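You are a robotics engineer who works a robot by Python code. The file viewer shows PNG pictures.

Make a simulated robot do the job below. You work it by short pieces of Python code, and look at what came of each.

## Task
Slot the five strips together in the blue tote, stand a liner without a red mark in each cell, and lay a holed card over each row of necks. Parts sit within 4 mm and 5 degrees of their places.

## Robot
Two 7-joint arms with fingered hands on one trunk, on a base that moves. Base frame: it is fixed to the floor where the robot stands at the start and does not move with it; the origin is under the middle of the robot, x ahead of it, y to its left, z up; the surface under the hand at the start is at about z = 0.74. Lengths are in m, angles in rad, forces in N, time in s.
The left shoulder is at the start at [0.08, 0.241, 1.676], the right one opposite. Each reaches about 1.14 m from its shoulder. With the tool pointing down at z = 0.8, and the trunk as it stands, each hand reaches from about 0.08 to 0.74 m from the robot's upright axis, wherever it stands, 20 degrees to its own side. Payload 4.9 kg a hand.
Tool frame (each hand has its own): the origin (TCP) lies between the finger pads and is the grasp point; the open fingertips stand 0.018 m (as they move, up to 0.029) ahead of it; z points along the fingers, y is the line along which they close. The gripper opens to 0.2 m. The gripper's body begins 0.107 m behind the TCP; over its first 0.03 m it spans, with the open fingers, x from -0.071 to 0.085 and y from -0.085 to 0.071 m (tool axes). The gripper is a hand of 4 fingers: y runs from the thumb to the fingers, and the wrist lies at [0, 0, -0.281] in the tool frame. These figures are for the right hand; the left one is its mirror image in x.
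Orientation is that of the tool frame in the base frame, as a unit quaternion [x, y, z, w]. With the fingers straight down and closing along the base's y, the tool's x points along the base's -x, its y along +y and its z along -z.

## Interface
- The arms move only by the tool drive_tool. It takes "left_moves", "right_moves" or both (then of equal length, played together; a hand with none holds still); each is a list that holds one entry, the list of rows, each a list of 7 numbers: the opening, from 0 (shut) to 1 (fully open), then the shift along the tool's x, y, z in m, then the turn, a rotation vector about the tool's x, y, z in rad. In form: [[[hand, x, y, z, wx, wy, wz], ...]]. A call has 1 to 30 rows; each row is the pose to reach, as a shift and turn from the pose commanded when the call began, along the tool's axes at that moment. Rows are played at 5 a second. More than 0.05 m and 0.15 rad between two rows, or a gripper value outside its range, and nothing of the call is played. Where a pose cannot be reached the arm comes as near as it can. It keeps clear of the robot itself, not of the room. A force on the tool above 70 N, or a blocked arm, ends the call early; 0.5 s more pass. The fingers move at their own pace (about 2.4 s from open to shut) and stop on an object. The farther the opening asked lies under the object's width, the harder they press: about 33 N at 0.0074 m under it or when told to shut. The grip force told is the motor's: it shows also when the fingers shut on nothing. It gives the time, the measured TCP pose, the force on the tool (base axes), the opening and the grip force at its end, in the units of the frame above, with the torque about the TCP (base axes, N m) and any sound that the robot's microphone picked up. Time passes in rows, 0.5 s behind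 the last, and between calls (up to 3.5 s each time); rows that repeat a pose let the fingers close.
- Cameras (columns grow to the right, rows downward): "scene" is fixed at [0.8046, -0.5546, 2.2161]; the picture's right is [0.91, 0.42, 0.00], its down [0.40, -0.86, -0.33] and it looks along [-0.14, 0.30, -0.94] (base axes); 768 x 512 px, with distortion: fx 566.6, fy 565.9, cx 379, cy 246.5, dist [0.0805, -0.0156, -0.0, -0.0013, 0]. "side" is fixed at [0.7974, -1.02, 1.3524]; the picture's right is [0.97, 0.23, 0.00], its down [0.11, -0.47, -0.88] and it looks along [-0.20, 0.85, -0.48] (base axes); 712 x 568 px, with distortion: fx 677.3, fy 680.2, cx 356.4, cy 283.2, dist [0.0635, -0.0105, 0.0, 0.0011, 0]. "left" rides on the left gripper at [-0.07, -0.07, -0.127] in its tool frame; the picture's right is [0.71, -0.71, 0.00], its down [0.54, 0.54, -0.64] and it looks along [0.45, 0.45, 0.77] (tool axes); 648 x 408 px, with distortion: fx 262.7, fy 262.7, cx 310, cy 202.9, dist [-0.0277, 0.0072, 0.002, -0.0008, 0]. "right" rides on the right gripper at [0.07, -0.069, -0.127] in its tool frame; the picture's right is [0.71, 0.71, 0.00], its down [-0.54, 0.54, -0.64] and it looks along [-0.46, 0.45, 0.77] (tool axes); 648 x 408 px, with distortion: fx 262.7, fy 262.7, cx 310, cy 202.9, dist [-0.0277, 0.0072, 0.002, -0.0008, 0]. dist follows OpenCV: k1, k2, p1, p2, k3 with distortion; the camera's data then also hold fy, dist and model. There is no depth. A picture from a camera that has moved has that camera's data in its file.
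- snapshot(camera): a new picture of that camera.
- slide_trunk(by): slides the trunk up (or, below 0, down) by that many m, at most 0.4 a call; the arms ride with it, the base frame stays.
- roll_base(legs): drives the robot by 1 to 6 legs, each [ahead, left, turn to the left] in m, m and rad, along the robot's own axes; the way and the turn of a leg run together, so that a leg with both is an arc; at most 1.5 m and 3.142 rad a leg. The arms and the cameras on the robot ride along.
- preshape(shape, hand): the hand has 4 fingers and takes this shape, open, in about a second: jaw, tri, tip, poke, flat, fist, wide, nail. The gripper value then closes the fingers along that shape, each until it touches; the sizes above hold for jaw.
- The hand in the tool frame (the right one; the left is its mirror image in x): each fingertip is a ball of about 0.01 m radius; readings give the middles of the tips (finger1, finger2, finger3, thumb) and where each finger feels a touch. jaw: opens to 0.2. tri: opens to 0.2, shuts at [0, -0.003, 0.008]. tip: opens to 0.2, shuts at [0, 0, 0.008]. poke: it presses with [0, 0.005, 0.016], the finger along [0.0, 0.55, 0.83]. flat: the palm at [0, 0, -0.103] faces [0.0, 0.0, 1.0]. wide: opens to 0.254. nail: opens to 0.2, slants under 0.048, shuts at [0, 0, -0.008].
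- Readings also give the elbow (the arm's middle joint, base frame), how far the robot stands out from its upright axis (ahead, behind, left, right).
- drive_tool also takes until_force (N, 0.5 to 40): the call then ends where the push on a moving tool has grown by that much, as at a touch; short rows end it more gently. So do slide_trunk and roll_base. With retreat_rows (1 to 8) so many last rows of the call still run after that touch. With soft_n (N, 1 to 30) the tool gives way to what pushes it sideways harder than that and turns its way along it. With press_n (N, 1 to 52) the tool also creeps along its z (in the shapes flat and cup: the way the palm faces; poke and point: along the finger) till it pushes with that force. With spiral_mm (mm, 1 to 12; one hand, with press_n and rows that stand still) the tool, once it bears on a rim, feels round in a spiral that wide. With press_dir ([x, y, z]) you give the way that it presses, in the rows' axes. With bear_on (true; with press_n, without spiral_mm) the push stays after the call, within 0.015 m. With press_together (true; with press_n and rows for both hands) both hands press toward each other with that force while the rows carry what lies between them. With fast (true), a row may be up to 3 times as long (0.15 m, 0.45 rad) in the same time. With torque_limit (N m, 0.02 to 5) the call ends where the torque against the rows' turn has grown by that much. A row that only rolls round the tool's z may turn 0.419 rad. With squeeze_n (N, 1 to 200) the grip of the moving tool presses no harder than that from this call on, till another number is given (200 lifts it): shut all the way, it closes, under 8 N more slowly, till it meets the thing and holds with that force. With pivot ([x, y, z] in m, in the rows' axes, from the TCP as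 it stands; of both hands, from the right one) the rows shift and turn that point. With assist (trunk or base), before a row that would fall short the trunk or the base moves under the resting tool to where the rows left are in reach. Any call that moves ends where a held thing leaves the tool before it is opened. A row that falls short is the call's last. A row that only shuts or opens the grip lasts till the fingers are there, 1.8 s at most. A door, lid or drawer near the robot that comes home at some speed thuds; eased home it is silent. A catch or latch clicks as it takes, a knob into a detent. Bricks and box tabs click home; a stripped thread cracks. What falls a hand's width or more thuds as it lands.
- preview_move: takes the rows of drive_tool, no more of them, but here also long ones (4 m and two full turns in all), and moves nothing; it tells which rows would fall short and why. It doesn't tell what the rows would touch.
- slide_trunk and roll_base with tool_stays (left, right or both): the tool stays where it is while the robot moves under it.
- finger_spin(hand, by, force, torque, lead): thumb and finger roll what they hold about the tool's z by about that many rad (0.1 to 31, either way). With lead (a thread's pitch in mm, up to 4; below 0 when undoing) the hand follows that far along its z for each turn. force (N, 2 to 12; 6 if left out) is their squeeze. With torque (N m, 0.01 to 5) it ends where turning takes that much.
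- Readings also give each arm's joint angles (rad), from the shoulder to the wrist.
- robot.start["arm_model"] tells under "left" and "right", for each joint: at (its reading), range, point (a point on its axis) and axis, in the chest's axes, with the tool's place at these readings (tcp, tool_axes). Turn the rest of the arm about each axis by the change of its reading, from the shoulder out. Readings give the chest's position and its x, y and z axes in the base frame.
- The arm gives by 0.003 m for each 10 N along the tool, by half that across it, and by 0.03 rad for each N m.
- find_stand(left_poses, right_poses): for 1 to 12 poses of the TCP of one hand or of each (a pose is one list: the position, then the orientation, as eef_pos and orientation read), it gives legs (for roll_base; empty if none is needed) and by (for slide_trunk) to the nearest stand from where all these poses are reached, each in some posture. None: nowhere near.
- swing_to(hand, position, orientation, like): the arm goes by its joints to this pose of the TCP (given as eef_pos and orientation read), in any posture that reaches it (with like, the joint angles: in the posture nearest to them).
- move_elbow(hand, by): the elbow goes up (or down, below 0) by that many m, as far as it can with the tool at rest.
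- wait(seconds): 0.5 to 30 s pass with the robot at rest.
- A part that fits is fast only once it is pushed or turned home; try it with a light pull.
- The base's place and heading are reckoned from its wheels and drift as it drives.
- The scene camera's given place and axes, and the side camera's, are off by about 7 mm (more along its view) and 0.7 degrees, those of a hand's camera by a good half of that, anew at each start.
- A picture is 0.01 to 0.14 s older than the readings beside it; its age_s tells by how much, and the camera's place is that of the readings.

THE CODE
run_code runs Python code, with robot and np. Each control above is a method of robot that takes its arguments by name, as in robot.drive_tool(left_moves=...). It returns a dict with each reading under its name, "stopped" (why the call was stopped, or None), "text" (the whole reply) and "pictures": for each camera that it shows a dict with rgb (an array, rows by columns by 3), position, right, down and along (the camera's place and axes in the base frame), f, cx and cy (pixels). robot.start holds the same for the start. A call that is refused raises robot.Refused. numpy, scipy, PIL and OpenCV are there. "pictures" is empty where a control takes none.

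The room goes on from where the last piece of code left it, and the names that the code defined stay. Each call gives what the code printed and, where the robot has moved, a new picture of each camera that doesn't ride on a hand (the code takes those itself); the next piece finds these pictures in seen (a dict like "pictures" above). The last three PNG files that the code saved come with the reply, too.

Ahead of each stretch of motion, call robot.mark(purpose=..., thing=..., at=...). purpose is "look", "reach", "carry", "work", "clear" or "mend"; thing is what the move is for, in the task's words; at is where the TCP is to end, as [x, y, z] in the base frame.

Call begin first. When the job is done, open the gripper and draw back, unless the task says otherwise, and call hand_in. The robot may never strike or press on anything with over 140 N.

Request:
begin()

```text
The code runs in /workdir/runs/start0.
time: 0.0
left_eef_pos: [0.4966, 0.0067, 1.0633]
left_orientation: [-0.001, 1.0, 0.001, -0.001]
left_ft_force: [-0.7, -0.2, 1.1]
left_moment: [0.03, 0.03, 0.0]
left_width: 0.1999
left_grip_force: 0.0
left_shape: jaw
left_fingertips: [[-0.1098, 0.0001, 0.0085], [0.0008, 0.1098, 0.0082], [0.1106, -0.0004, 0.0081], [0.0003, -0.1103, 0.0083]]
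left_joint angles: [-0.457, 0.077, -0.059, 1.866, 0.003, -1.941, 2.089]
left_elbow: [0.1466, 0.2077, 1.2313]
right_eef_pos: [0.569, -0.4261, 1.0901]
right_orientation: [0.0, 1.0, 0.001, -0.001]
right_ft_force: [0.0, -0.5, 0.7]
right_moment: [0.03, -0.03, -0.01]
right_width: 0.1999
right_grip_force: 0.1
right_shape: jaw
right_fingertips: [[0.1089, -0.0004, 0.0089], [0.0001, 0.109, 0.0083], [-0.1094, 0.0004, 0.0087], [0.0, -0.1096, 0.0082]]
right_joint angles: [0.344, 0.188, 0.021, 1.801, -0.003, -1.988, -1.937]
right_elbow: [0.1985, -0.2859, 1.2439]
trunk travel left (down, up): [-0.694, 0.146]
robot x, y, heading: [-0.0015, 0.0019, -0.001]
stands out: [0.689, 0.3, 0.344, 0.547]
chest position: [0.0052, -0.0018, 1.6756]
chest axes: [[1.0, 0.0, -0.0031], [0.0, 1.0, 0.0011], [0.0031, -0.0011, 1.0]]
at 0 s; pictures: scene, side
```

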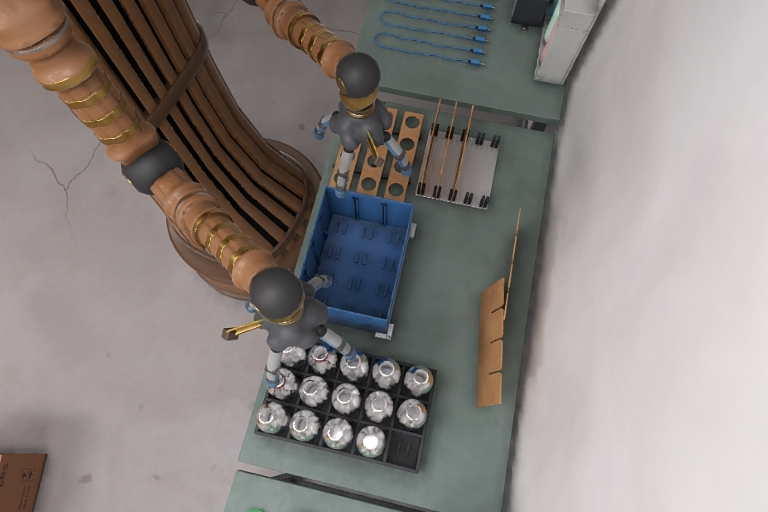

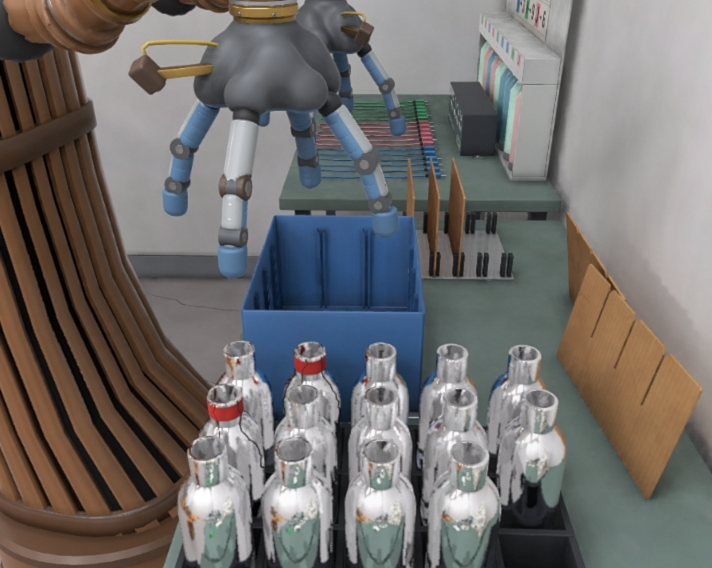

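```python
import numpy as np, cv2, os, json
from PIL import Image
print(robot.start.keys())
print({k:(v if k not in ('pictures','text','arm_model') else '') for k,v in robot.start.items()})
print(robot.start['arm_model'])
P0=robot.start['pictures']
for k,v in P0.items():
    print(k,{a:(b if a!='rgb' else b.shape) for a,b in v.items()})
sl=robot.snapshot(camera='left'); sr=robot.snapshot(camera='right')
print(sl.keys(), sl['text'])
def save(name,rgb,scale=1,crop=None):
    im=Image.fromarray(np.asarray(rgb).astype(np.uint8))
    if crop: im=im.crop(crop)
    if scale!=1: im=im.resize((int(im.width*scale),int(im.height*scale)),Image.LANCZOS)
    im.save(name)
save('l0.png',sl['pictures']['left']['rgb'],2)
save('r0.png',sr['pictures']['right']['rgb'],2)
save('s0.png',P0['scene']['rgb'],3,(220,70,570,500))
for k,v in sl['pictures'].items():
    print(k,{a:(b if a!='rgb' else b.shape) for a,b in v.items()})
print(os.getcwd(), os.listdir('.'))
```

```text
dict_keys(['stopped', 'text', 'time', 'left_eef_pos', 'left_orientation', 'left_ft_force', 'left_moment', 'left_width', 'left_grip_force', 'left_shape', 'left_fingertips', 'left_joint angles', 'left_elbow', 'right_eef_pos', 'right_orientation', 'right_ft_force', 'right_moment', 'right_width', 'right_grip_force', 'right_shape', 'right_fingertips', 'right_joint angles', 'right_elbow', 'trunk travel left (down, up)', 'robot x, y, heading', 'stands out', 'chest position', 'chest axes', 'pictures', 'arm_model'])
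{'stopped': None, 'text': '', 'time': 0.0, 'left_eef_pos': [0.4966, 0.0067, 1.0633], 'left_orientation': [-0.001, 1.0, 0.001, -0.001], 'left_ft_force': [-0.7, -0.2, 1.1], 'left_moment': [0.03, 0.03, 0.0], 'left_width': 0.1999, 'left_grip_force': 0.0, 'left_shape': 'jaw', 'left_fingertips': [[-0.1098, 0.0001, 0.0085], [0.0008, 0.1098, 0.0082], [0.1106, -0.0004, 0.0081], [0.0003, -0.1103, 0.0083]], 'left_joint angles': [-0.457, 0.077, -0.059, 1.866, 0.003, -1.941, 2.089], 'left_elbow': [0.1466, 0.2077, 1.2313], 'right_eef_pos': [0.569, -0.4261, 1.0901], 'right_orientation': [0.0, 1.0, 0.001, -0.001], 'right_ft_force': [0.0, -0.5, 0.7], 'right_moment': [0.03, -0.03, -0.01], 'right_width': 0.1999, 'right_grip_force': 0.1, 'right_shape': 'jaw', 'right_fingertips': [[0.1089, -0.0004, 0.0089], [0.0001, 0.109, 0.0083], [-0.1094, 0.0004, 0.0087], [0.0, -0.1096, 0.0082]], 'right_joint angles': [0.344, 0.188, 0.021, 1.801, -0.003, -1.988, -1.937], 'right_elbow': [0.1985, -0.2859, 1.2439], 'trunk travel left (down, up)': [-0.694, 0.146], 'robot x, y, heading': [-0.0015, 0.0019, -0.001], 'stands out': [0.689, 0.3, 0.344, 0.547], 'chest position': [0.0052, -0.0018, 1.6756], 'chest axes': [[1.0, 0.0, -0.0031], [0.0, 1.0, 0.0011], [0.0031, -0.0011, 1.0]], 'pictures': '', 'arm_model': ''}
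{'left': {'at': [-0.45728, 0.0761, -0.06004, 1.86628, 0.00384, -1.94046, 2.08933], 'range': [[-1.8675, 1.8675], [-1.15192, 2.16421], [-2.56563, 2.56563], [0.03491, 2.56563], [-2.86234, 2.86234], [-2.00713, 2.00713], [-3.00197, 3.00197]], 'point': [[0.0745, 0.243, 0.1104], [0.0748, 0.2429, 0.0001], [0.0844, 0.2382, -0.1336], [0.1426, 0.2069, -0.4424], [0.2626, 0.1386, -0.4326], [0.4894, 0.0091, -0.3299], [0.4898, 0.009, -0.3999]], 'axis': [[-0.0031, 0.0011, 1.0], [-0.4415, -0.8973, -0.0003], [-0.0712, 0.0347, 0.9969], [-0.4943, -0.8693, -0.0051], [-0.8081, 0.4616, -0.366], [-0.4955, -0.8686, -0.0014], [-0.0051, 0.0013, 1.0]], 'slides': [False, False, False, False, False, False, False], 'tcp': [0.4908, 0.0087, -0.6106], 'tool_axes': [[-1.0, -0.0001, -0.0051], [-0.0001, 1.0, -0.0013], [0.0051, -0.0013, -1.0]]}, 'right': {'at': [0.3447, 0.1885, 0.02112, 1.80083, -0.00367, -1.98741, -1.93766], 'range': [[-1.8675, 1.8675], [-1.15192, 2.16421], [-2.56563, 2.56563], [0.03491, 2.56563], [-2.86234, 2.86234], [-2.00713, 2.00713], [-3.00197, 3.00197]], 'point': [[0.0745, -0.2389, 0.111], [0.0748, -0.239, 0.0007], [0.0989, -0.2477, -0.131], [0.193, -0.2824, -0.4305], [0.3214, -0.3316, -0.4142], [0.5604, -0.4235, -0.2992], [0.5607, -0.4236, -0.3692]], 'axis': [[0.0031, -0.0011, -1.0], [-0.3378, -0.9412, 0.0], [0.1794, -0.0644, -0.9817], [-0.3573, -0.934, -0.004], [0.8515, -0.3276, 0.4094], [-0.3588, -0.9334, -0.0006], [0.0051, -0.0013, -1.0]], 'slides': [False, False, False, False, False, False, False], 'tcp': [0.5618, -0.4239, -0.5799], 'tool_axes': [[-1.0, 0.0002, -0.0051], [0.0002, 1.0, -0.0013], [0.0051, -0.0013, -1.0]]}}
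scene {'position': array([ 0.8046, -0.5546,  2.2161]), 'right': array([0.9072, 0.4208, 0.    ]), 'down': array([ 0.3977, -0.8573, -0.327 ]), 'along': array([-0.1376,  0.2966, -0.945 ]), 'f': 566.6, 'cx': 379.0, 'cy': 246.5, 'fy': 565.9, 'dist': array([ 0.0805, -0.0156, -0.    , -0.0013,  0.    ]), 'model': 'radial', 'age_s': 0.103, 'rgb': (512, 768, 3)}
right {'position': array([ 0.4985, -0.4955,  1.2168]), 'right': array([-0.7068,  0.7074,  0.0011]), 'down': array([0.5427, 0.5411, 0.6425]), 'along': array([ 0.4539,  0.4547, -0.7664]), 'f': 262.7, 'cx': 310.0, 'cy': 202.9, 'fy': 262.7, 'dist': array([-0.0277,  0.0072,  0.002 , -0.0008,  0.    ]), 'model': 'radial', 'age_s': 0.106, 'rgb': (408, 648, 3)}
left {'position': array([ 0.567 , -0.0652,  1.1883]), 'right': array([-7.074e-01, -7.068e-01, -4.000e-04]), 'down': array([-0.5417,  0.5418,  0.6428]), 'along': array([-0.4541,  0.4549, -0.7661]), 'f': 262.7, 'cx': 310.0, 'cy': 202.9, 'fy': 262.7, 'dist': array([-0.0277,  0.0072,  0.002 , -0.0008,  0.    ]), 'model': 'radial', 'age_s': 0.082, 'rgb': (408, 648, 3)}
side {'position': array([ 0.7974, -1.02  ,  1.3524]), 'right': array([0.9729, 0.2312, 0.    ]), 'down': array([ 0.1119, -0.4708, -0.8751]), 'along': array([-0.2024,  0.8514, -0.4839]), 'f': 677.3, 'cx': 356.4, 'cy': 283.2, 'fy': 680.2, 'dist': array([ 0.0635, -0.0105,  0.    ,  0.0011,  0.    ]), 'model': 'radial', 'age_s': 0.103, 'rgb': (568, 712, 3)}
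dict_keys(['stopped', 'text', 'taken', 'pictures']) taken
left {'position': array([ 0.567 , -0.0652,  1.1883]), 'right': array([-7.074e-01, -7.068e-01, -4.000e-04]), 'down': array([-0.5417,  0.5418,  0.6428]), 'along': array([-0.4541,  0.4549, -0.7661]), 'f': 262.7, 'cx': 310.0, 'cy': 202.9, 'fy': 262.7, 'dist': array([-0.0277,  0.0072,  0.002 , -0.0008,  0.    ]), 'model': 'radial', 'age_s': 0.082, 'rgb': (408, 648, 3)}
/workdir/runs/start0 ['now.json', '.link', 's0.png', '.new', '.mark', '.shown', 'l0.png', 'printed.txt', 'pics', 'r0.png']
at 0 s; pictures: l0.png, r0.png, s0.png
```

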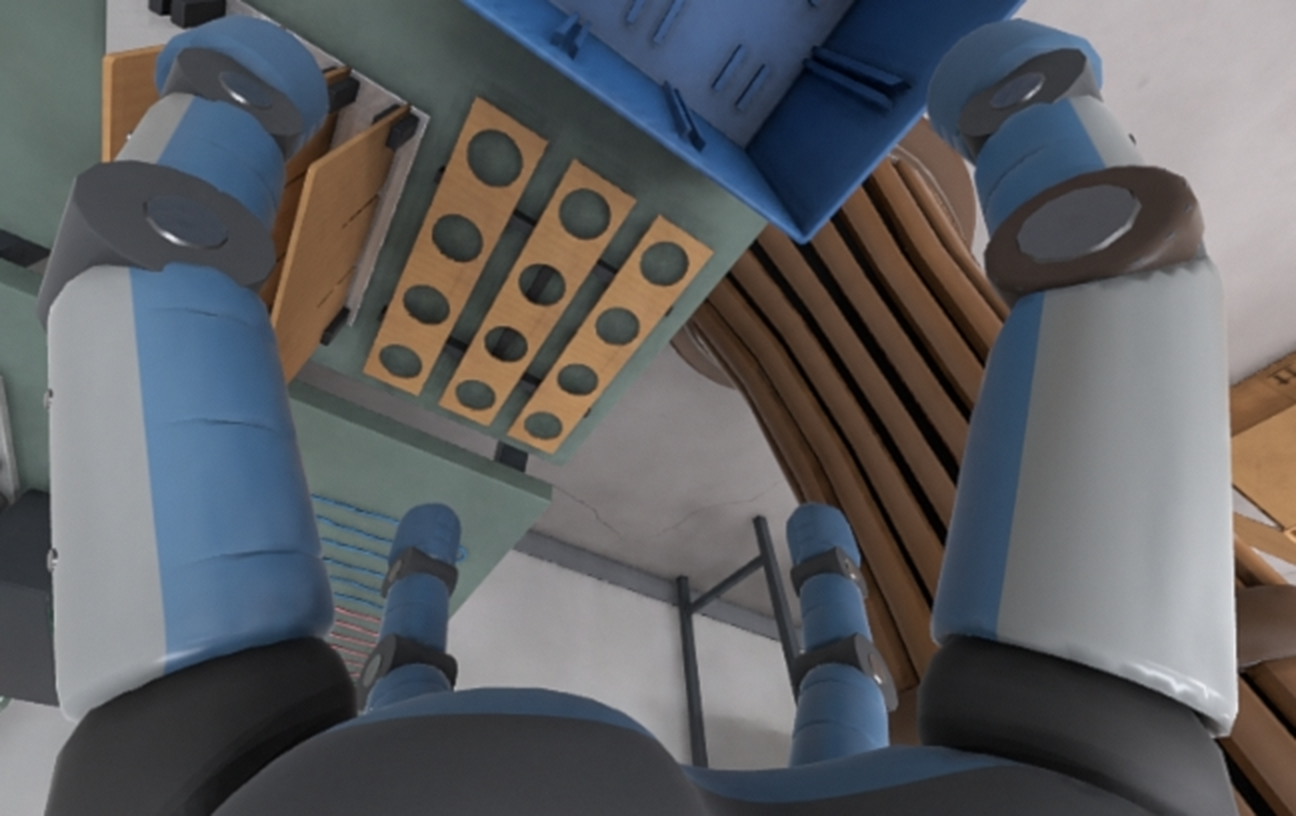

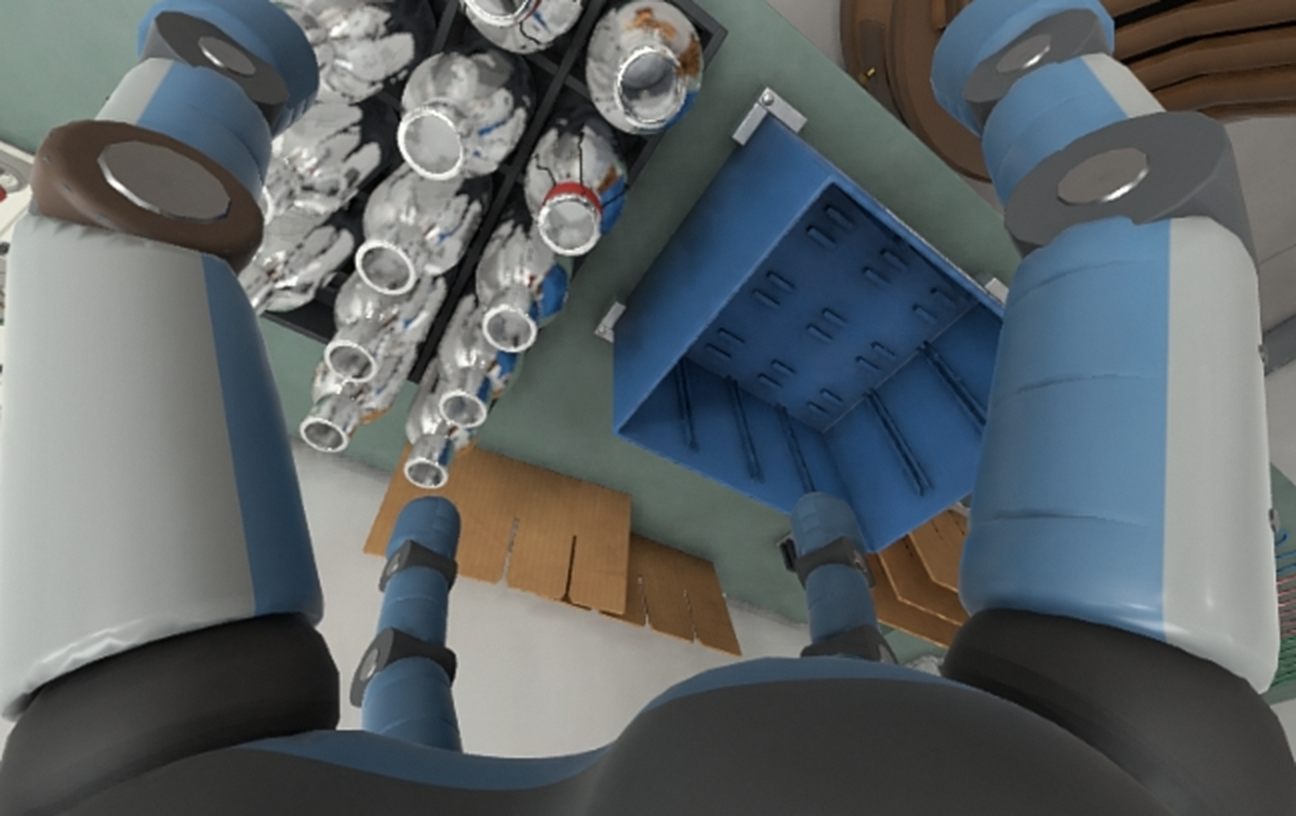

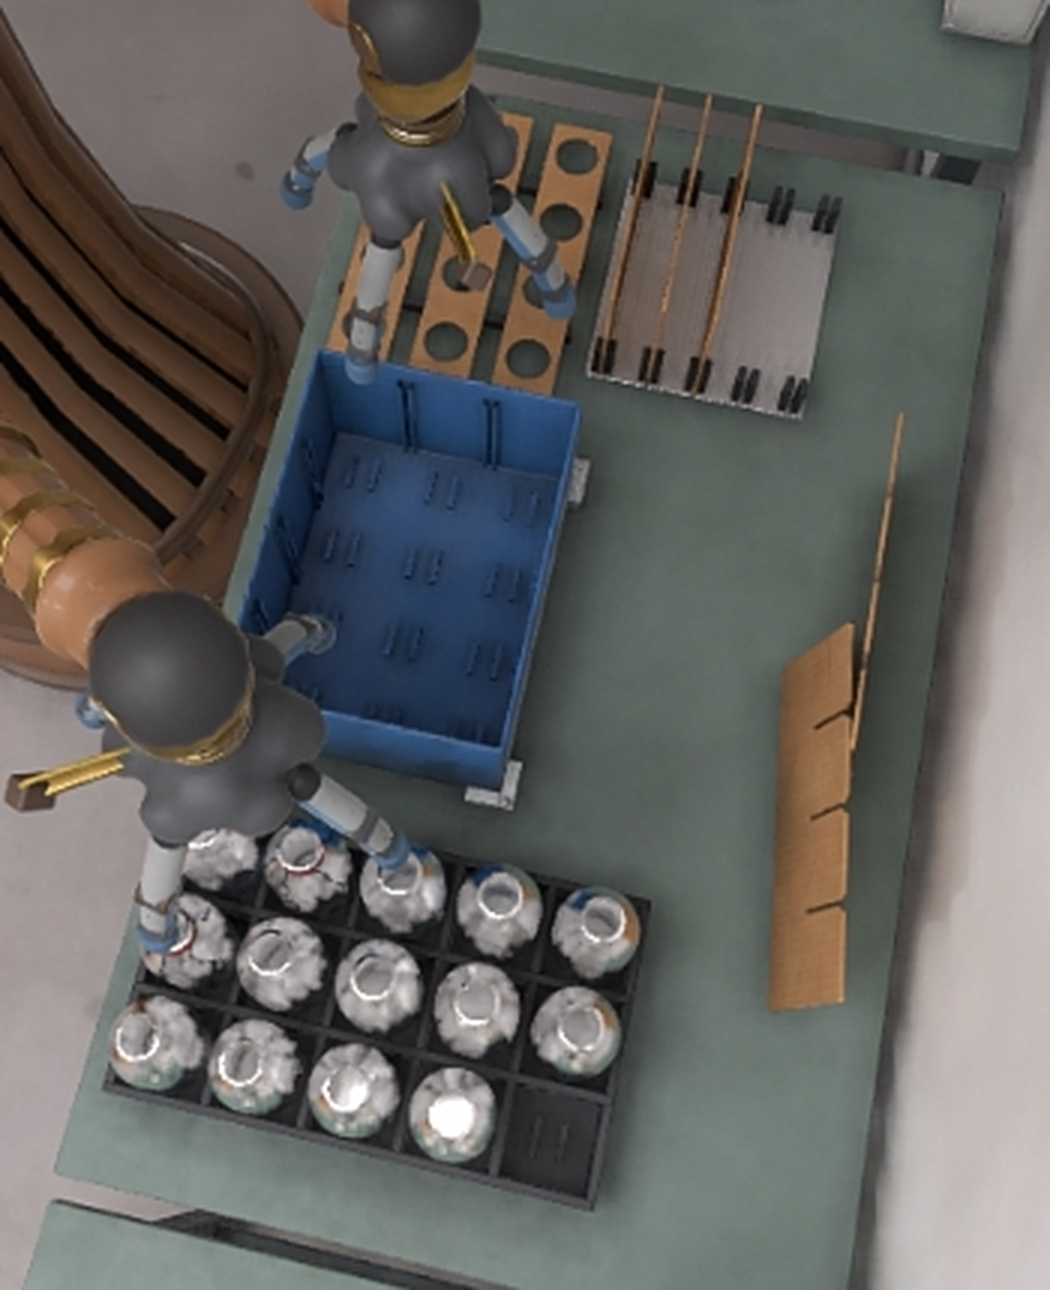

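```python
save('a.png',P0['side']['rgb'],3,(330,130,712,520))
save('b.png',P0['side']['rgb'],3,(160,190,600,568))
save('c.png',P0['scene']['rgb'],6,(400,80,560,260))
```

```text
at 0 s; pictures: a.png, b.png, c.png
```

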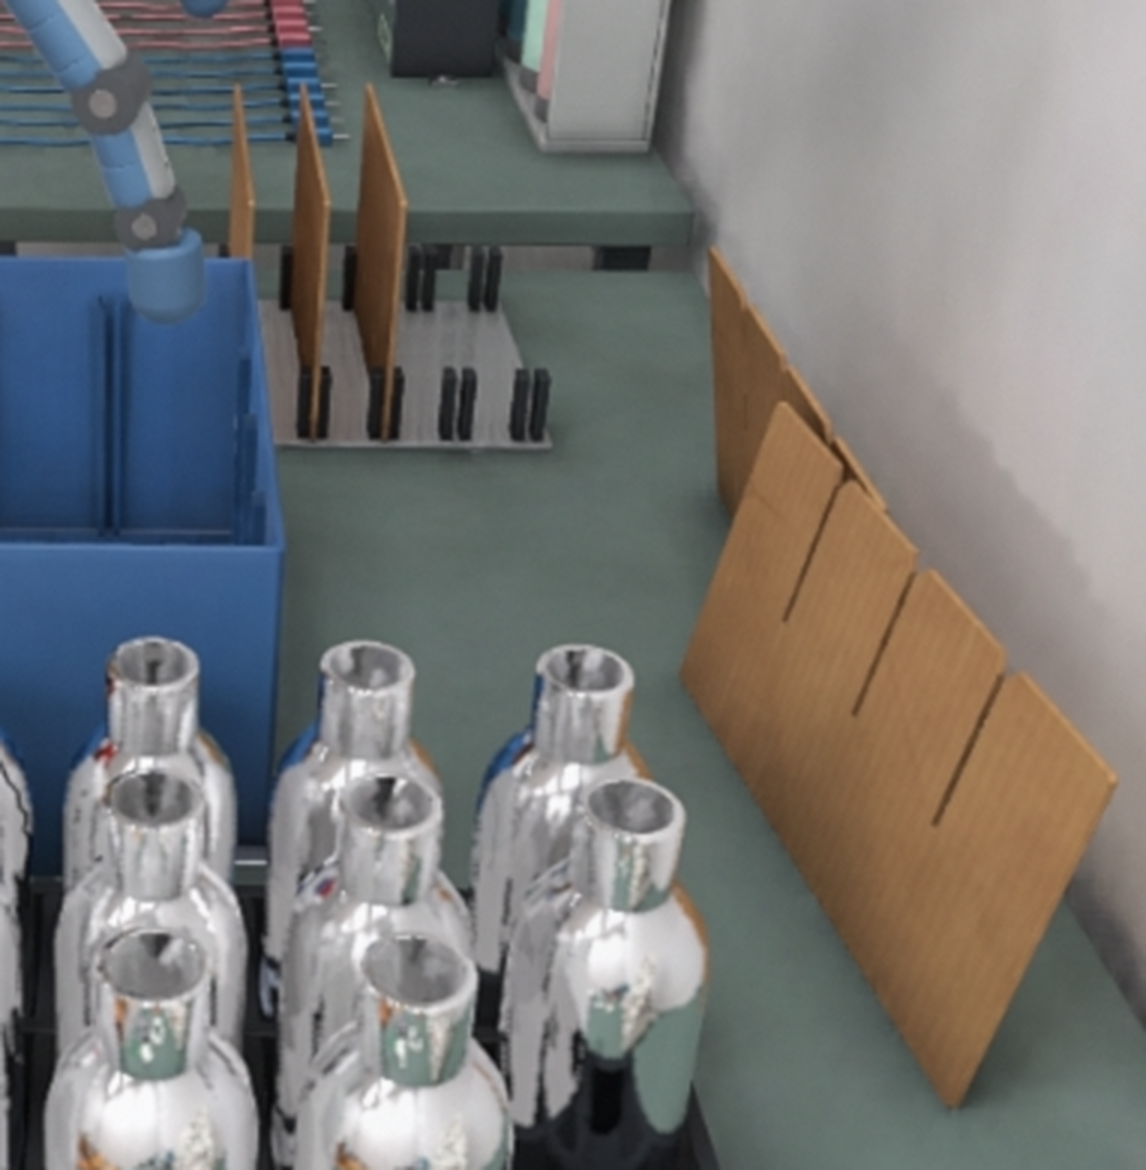

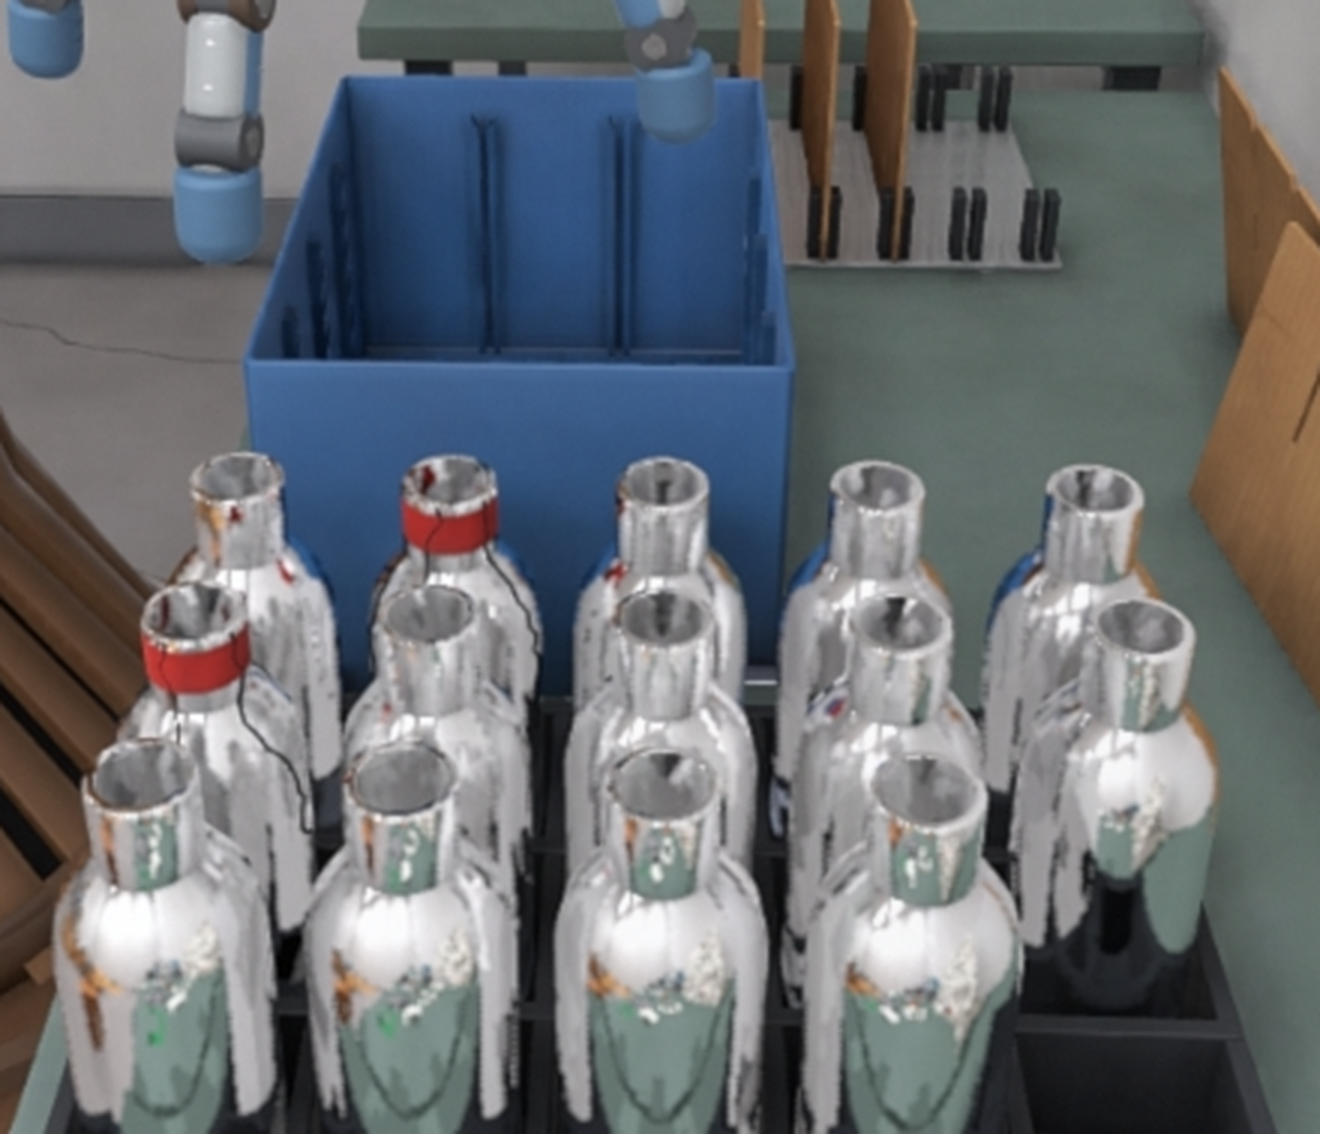

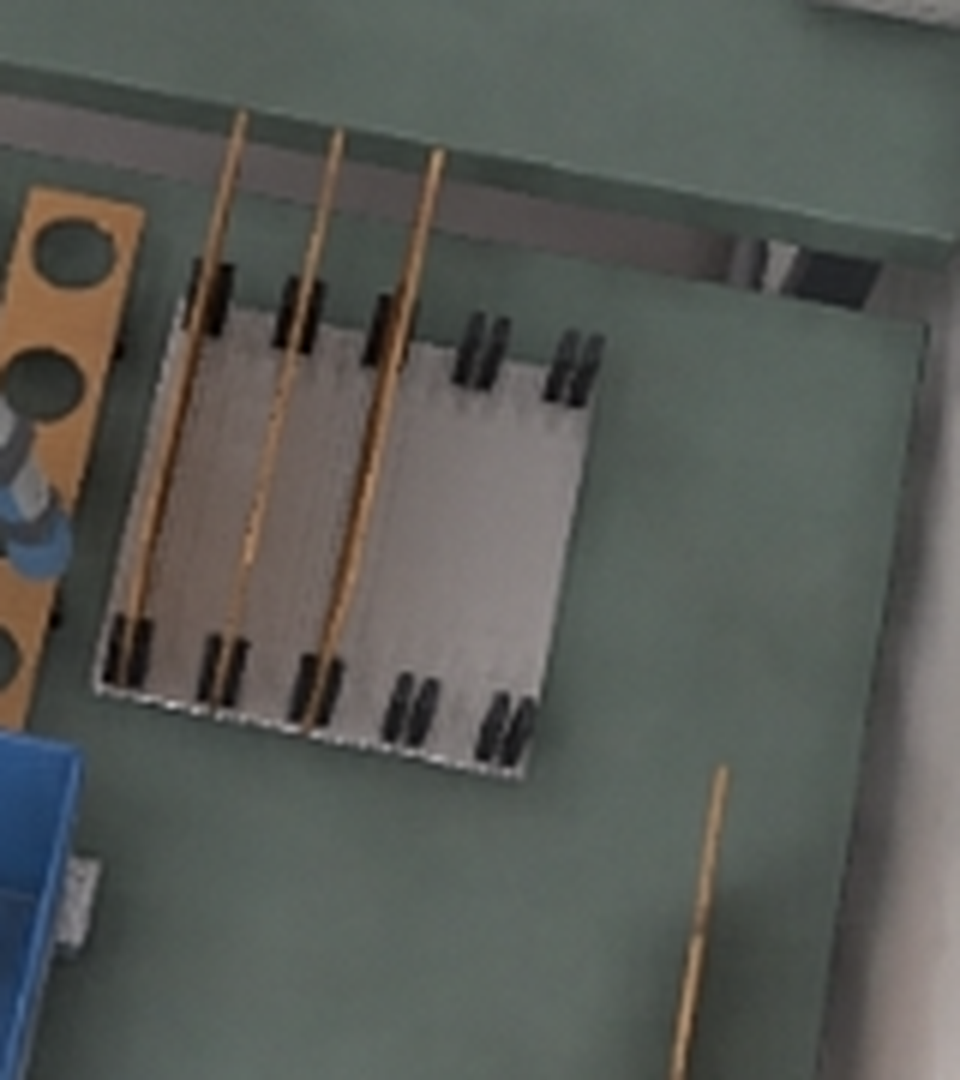

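```python
lib = r'''
import numpy as np, cv2
from PIL import Image
from scipy.spatial.transform import Rotation as Rot
from scipy.optimize import least_squares
def camR(c):
    R=np.array([c['right'],c['down'],c['along']],float)
    u,s,vt=np.linalg.svd(R); return u@vt
def camK(c): return np.array([[c['f'],0,c['cx']],[0,c.get('fy',c['f']),c['cy']],[0,0,1.]])
def proj(c,X):
    X=np.atleast_2d(np.asarray(X,float))
    Y=(X-np.asarray(c['position']))@camR(c).T
    x=Y[:,0]/Y[:,2]; y=Y[:,1]/Y[:,2]
    k1,k2,p1,p2,k3=c['dist']; r2=x*x+y*y
    d=1+k1*r2+k2*r2*r2+k3*r2**3
    xd=x*d+2*p1*x*y+p2*(r2+2*x*x); yd=y*d+p1*(r2+2*y*y)+2*p2*x*y
    return np.c_[c['f']*xd+c['cx'],c['fy']*yd+c['cy']]
def ray(c,uv):
    uv=np.atleast_2d(np.asarray(uv,float))
    n=cv2.undistortPointsIter(uv.reshape(-1,1,2),camK(c),np.asarray(c['dist'],float),None,None,(3,50,1e-10)).reshape(-1,2)
    d=np.c_[n,np.ones(len(n))]@camR(c)
    return d/np.linalg.norm(d,axis=1,keepdims=True)
def onz(c,uv,z):
    d=ray(c,uv); p=np.asarray(c['position'])
    return p+d*((z-p[2])/d[:,2])[:,None]
def onplane(c,uv,p0,n):
    d=ray(c,uv); p=np.asarray(c['position']); n=np.asarray(n,float)
    return p+d*(((np.asarray(p0)-p)@n)/(d@n))[:,None]
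def tri(obs):
    A=np.zeros((3,3)); b=np.zeros(3)
    for c,uv in obs:
        d=ray(c,uv)[0]; M=np.eye(3)-np.outer(d,d); A+=M; b+=M@np.asarray(c['position'])
    X=np.linalg.solve(A,b)
    return X,[round(float(np.linalg.norm(proj(c,X)[0]-uv)),1) for c,uv in obs]
def save(name,rgb,scale=1,crop=None):
    im=Image.fromarray(np.asarray(rgb).astype(np.uint8))
    if crop: im=im.crop(crop)
    if scale!=1: im=im.resize((int(im.width*scale),int(im.height*scale)),Image.LANCZOS)
    im.save(name)
def zoom(c,crop,scale,grid=10,pts=None,lines=None,gamma=1.0):
    rgb=c['rgb'] if isinstance(c,dict) else c
    x0,y0,x1,y1=crop
    a=np.asarray(Image.fromarray(np.asarray(rgb).astype(np.uint8)).crop(crop).resize((int((x1-x0)*scale),int((y1-y0)*scale)),Image.BICUBIC)).copy()
    if gamma!=1: a=(255*(a/255.)**gamma).astype(np.uint8)
    T=lambda p:(int(round(((p[0]-x0+.5)*scale-.5)*16)),int(round(((p[1]-y0+.5)*scale-.5)*16)))
    if grid:
        for x in range((x0//grid+1)*grid,x1,grid):
            X=int((x-x0+.5)*scale); cv2.line(a,(X,0),(X,8),(255,255,0),1); cv2.putText(a,str(x),(X-12,20),0,.38,(255,255,0),1,cv2.LINE_AA)
        for y in range((y0//grid+1)*grid,y1,grid):
            Y=int((y-y0+.5)*scale); cv2.line(a,(0,Y),(8,Y),(255,255,0),1); cv2.putText(a,str(y),(10,Y+4),0,.38,(255,255,0),1,cv2.LINE_AA)
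    if pts is not None:
        for p in np.atleast_2d(pts):
            if np.all(np.abs(p)<5000): cv2.circle(a,T(p),40,(255,0,0),1,cv2.LINE_AA,4)
    if lines is not None:
        for L in lines:
            for p,q in zip(L[:-1],L[1:]):
                if np.all(np.abs(p)<5000) and np.all(np.abs(q)<5000): cv2.line(a,T(p),T(q),(0,255,0),1,cv2.LINE_AA,4)
    return a
def zs(name,*a,**k): Image.fromarray(zoom(*a,**k)).save(name)
'''
open('/workdir/lib.py','w').write(lib); exec(lib)
np.set_printoptions(precision=4,suppress=True,linewidth=150)
SC,SD,L0,R0=P0['scene'],P0['side'],P0['left'],P0['right']
def s0(x,y): return np.array([220+(x+.5)/3-.5,70+(y+.5)/3-.5])
def a_(x,y): return np.array([330+(x+.5)/3-.5,130+(y+.5)/3-.5])
def b_(x,y): return np.array([160+(x+.5)/3-.5,190+(y+.5)/3-.5])
def h_(x,y): return np.array([(x+.5)/2-.5,(y+.5)/2-.5])
print('tote far-left top',tri([(SC,s0(320,351)),(SD,b_(345,77)),(L0,h_(805,242))]))
print('tote far-right top',tri([(SC,s0(580,404)),(SD,b_(760,80)),(R0,h_(872,552))]))
print('tote near-right top',tri([(SC,s0(502,748)),(SD,b_(793,368)),(R0,h_(616,433))]))
print('tote near-left top',tri([(SD,b_(247,362)),(R0,h_(835,178))]))
print('long A top near',tri([(SC,s0(843,1001)),(SD,a_(1116,777)),(R0,h_(364,550))]))
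print('long A top far',tri([(SC,s0(852,623)),(SD,a_(782,402)),(R0,h_(625,614))]))
print('long A bot near',tri([(SC,s0(770,1010)),(SD,a_(955,1107))]))
print('long A bot far',tri([(SC,s0(785,670)),(SD,a_(681,677)),(R0,h_(632,494))]))
print('long B top far',tri([(SC,s0(901,414)),(SD,a_(712,247)),(R0,h_(740,654))]))
print('long B bot far',tri([(SD,a_(718,505)),(R0,h_(713,562))]))
print('short3 top far',tri([(SC,s0(759,105)),(SD,a_(369,86))]))
print('short2 top far',tri([(SC,s0(709,96)),(SD,a_(303,86))]))
print('short1 top far',tri([(SC,s0(660,87)),(SD,a_(237,86))]))
print('rack corner',tri([(SC,s0(802,417)),(SD,a_(551,446))]))
print('table corner',tri([(SC,s0(1002,193)),(SD,a_(705,272))]))
```

```text
tote far-left top (array([ 0.4259, -0.0562,  0.9158]), [0.9, 3.6, 7.4])
tote far-right top (array([ 0.6438, -0.0026,  0.9092]), [1.7, 4.3, 4.0])
tote near-right top (array([ 0.7077, -0.2958,  0.9079]), [1.4, 3.9, 2.3])
tote near-left top (array([ 0.4808, -0.3406,  0.9051]), [5.0, 6.0])
long A top near (array([ 1.0169, -0.3592,  0.8958]), [1.6, 3.5, 1.7])
long A top far (array([ 0.9192, -0.0782,  0.8942]), [2.5, 4.1, 3.4])
long A bot near (array([ 0.9905, -0.3731,  0.7431]), [1.4, 3.2])
long A bot far (array([ 0.894 , -0.087 ,  0.7315]), [2.1, 4.0, 2.6])
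long B top far (array([0.8905, 0.1108, 0.8929]), [2.3, 4.7, 3.4])
long B bot far (array([0.9313, 0.1583, 0.706 ]), [1.2, 0.7])
short3 top far (array([0.6754, 0.3261, 0.9032]), [1.5, 1.9])
short2 top far (array([0.6317, 0.3163, 0.9032]), [1.5, 2.0])
short1 top far (array([0.5881, 0.3068, 0.903 ]), [1.4, 1.8])
rack corner (array([0.8213, 0.1371, 0.7438]), [1.2, 1.8])
table corner (array([0.9159, 0.4386, 0.7426]), [3.1, 4.2])
at 0 s; pictures: none, as the robot has not moved
```

```python
r=robot.wait(seconds=1.0)
print(r['text'])
S1={k:robot.snapshot(camera=k)['pictures'][k] for k in ['scene','side','left','right']}
for k in S1:
    d=np.abs(S1[k]['rgb'].astype(int)-P0[k]['rgb'].astype(int)).mean(2)
    print(k,d.mean(),(d>25).sum())
zs('a.png',S1['scene'],(450,190,550,420),5)
zs('b.png',S1['right'],(160,200,400,350),5)
zs('c.png',S1['side'],(540,190,712,510),4)
```

```text
time: 1.0
left_eef_pos: [0.4965, 0.0065, 1.0631]
left_orientation: [-0.001, 1.0, 0.001, -0.001]
left_ft_force: [0.0, 0.1, 0.1]
left_mean force: [0.02, 0.12, 0.21]
left_moment: [0.0, 0.04, 0.01]
left_width: 0.1999
left_grip_force: 0.0
left_shape: jaw
left_fingertips: [[-0.1098, 0.0001, 0.0085], [0.0008, 0.1098, 0.0082], [0.1106, -0.0004, 0.0081], [0.0003, -0.1103, 0.0083]]
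left_joint angles: [-0.457, 0.077, -0.061, 1.866, 0.003, -1.941, 2.089]
left_elbow: [0.1489, 0.2051, 1.2338]
right_eef_pos: [0.5692, -0.4262, 1.0899]
right_orientation: [0.0, 1.0, 0.001, -0.001]
right_ft_force: [-0.5, 0.1, 1.1]
right_mean force: [0.06, -0.35, -0.17]
right_moment: [0.01, 0.0, 0.01]
right_width: 0.1999
right_grip_force: 0.0
right_shape: jaw
right_fingertips: [[0.1089, -0.0004, 0.0089], [0.0001, 0.109, 0.0083], [-0.1094, 0.0004, 0.0087], [0.0, -0.1096, 0.0082]]
right_joint angles: [0.346, 0.19, 0.021, 1.799, -0.003, -1.988, -1.937]
right_elbow: [0.1985, -0.2859, 1.2439]
trunk travel left (down, up): [-0.694, 0.146]
robot x, y, heading: [-0.0015, 0.0019, -0.001]
stands out: [0.689, 0.3, 0.344, 0.547]
chest position: [0.0052, -0.0018, 1.6756]
chest axes: [[1.0, 0.0, -0.0031], [0.0, 1.0, 0.0011], [0.0031, -0.0011, 1.0]]
scene 0.9609849717881943 208
side 1.0411441024423698 392
left 5.012317941579925 210
right 2.745285897280723 1162
at 1 s; pictures: scene, side, a.png, b.png, c.png
```

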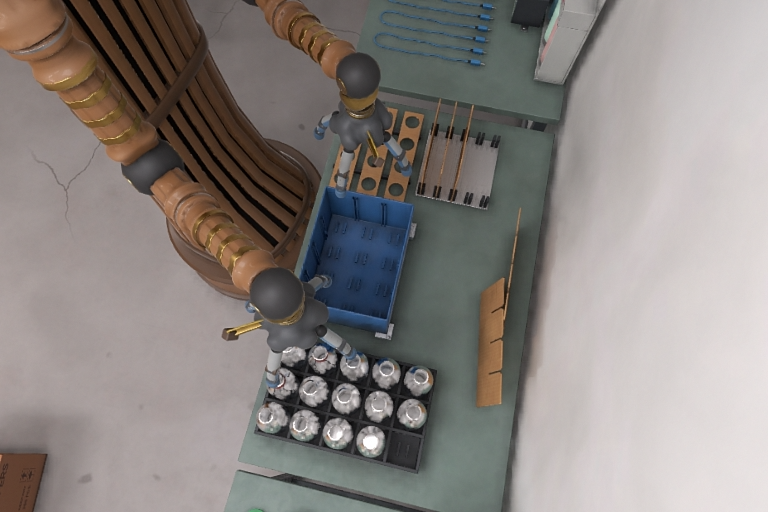

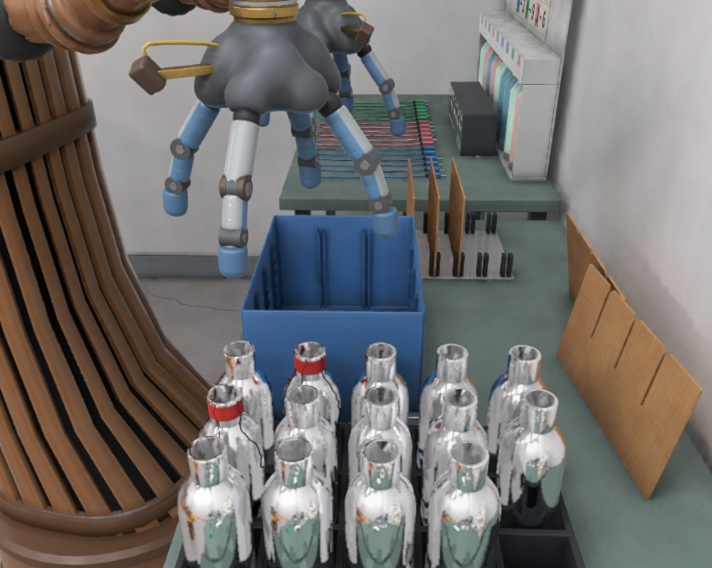

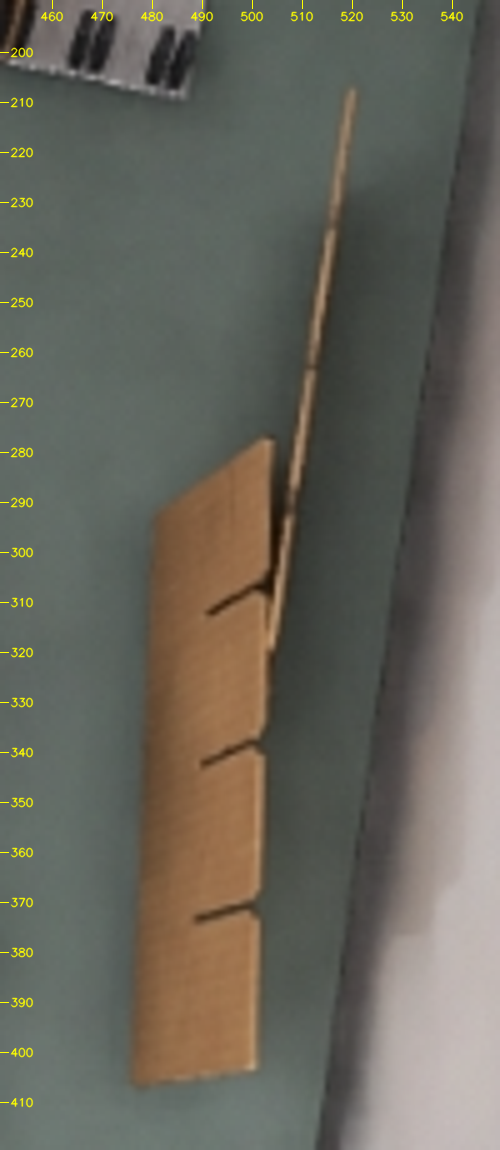

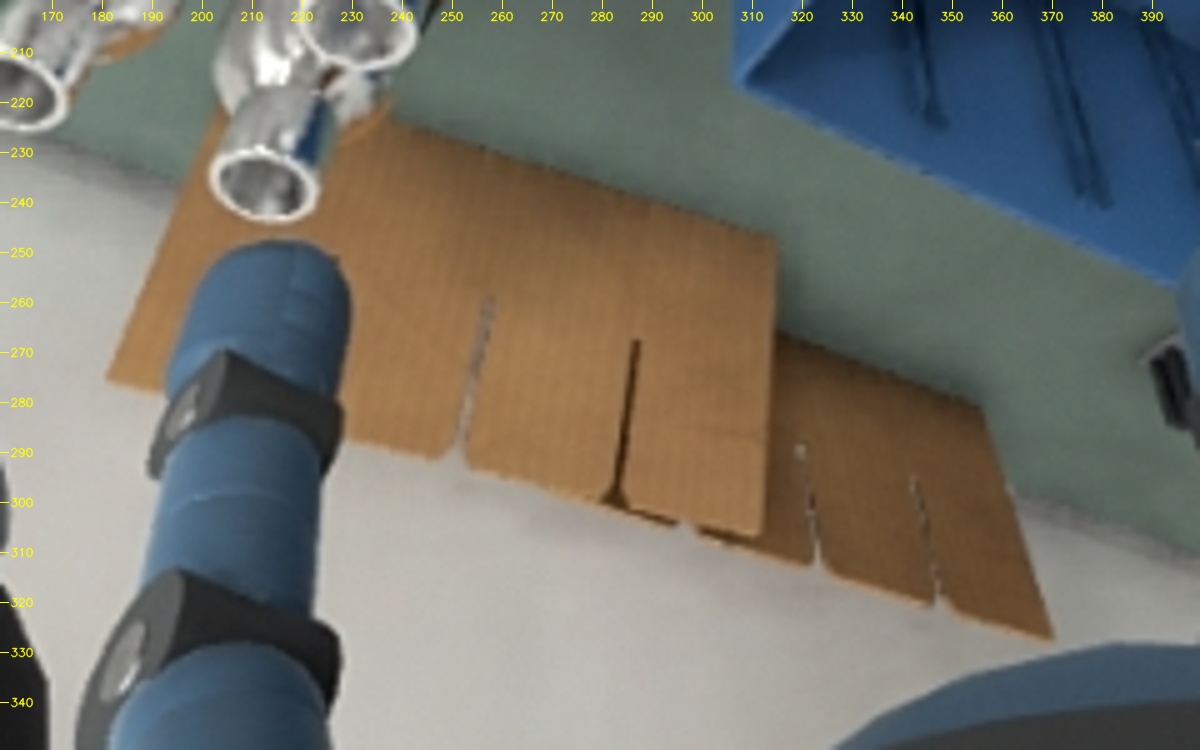

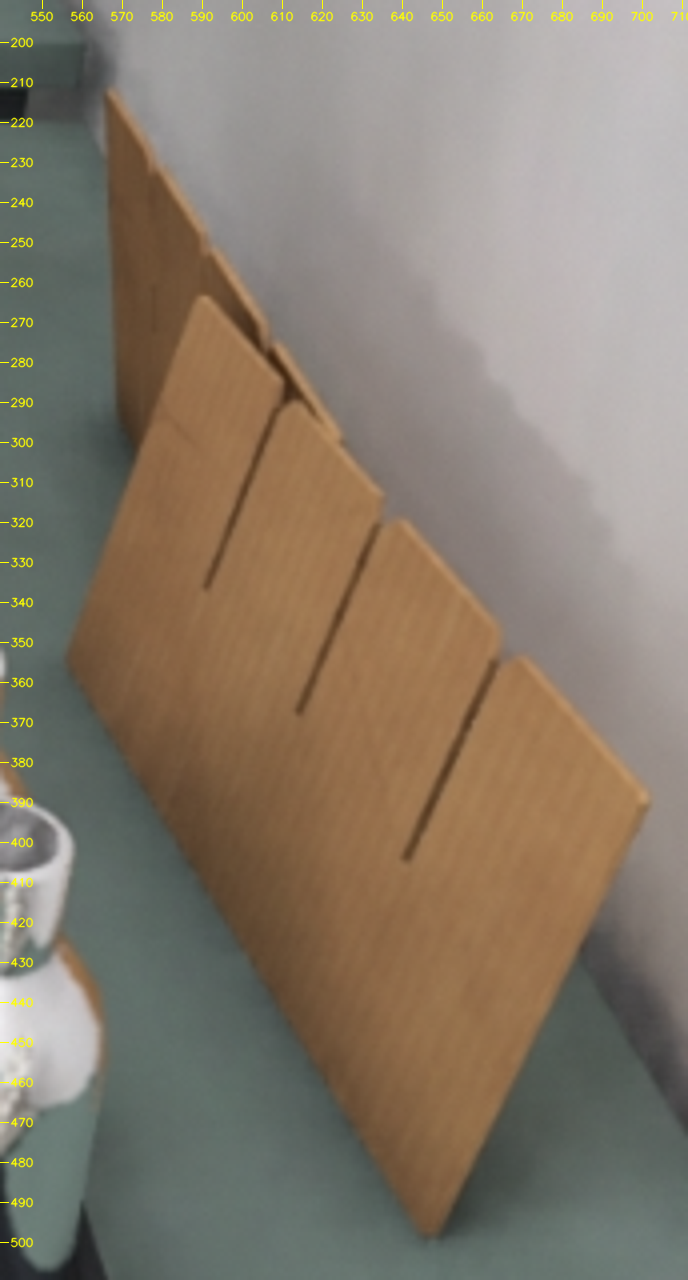

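```python
SC,SD,L0,R0=S1['scene'],S1['side'],S1['left'],S1['right']
zs('a.png',SC,(290,175,430,345),7,gamma=.7)
zs('b.png',R0,(290,30,520,290),5,gamma=.7)
zs('c.png',L0,(170,0,520,240),4,gamma=.7)
```

```text
at 1 s; pictures: a.png, b.png, c.png
```

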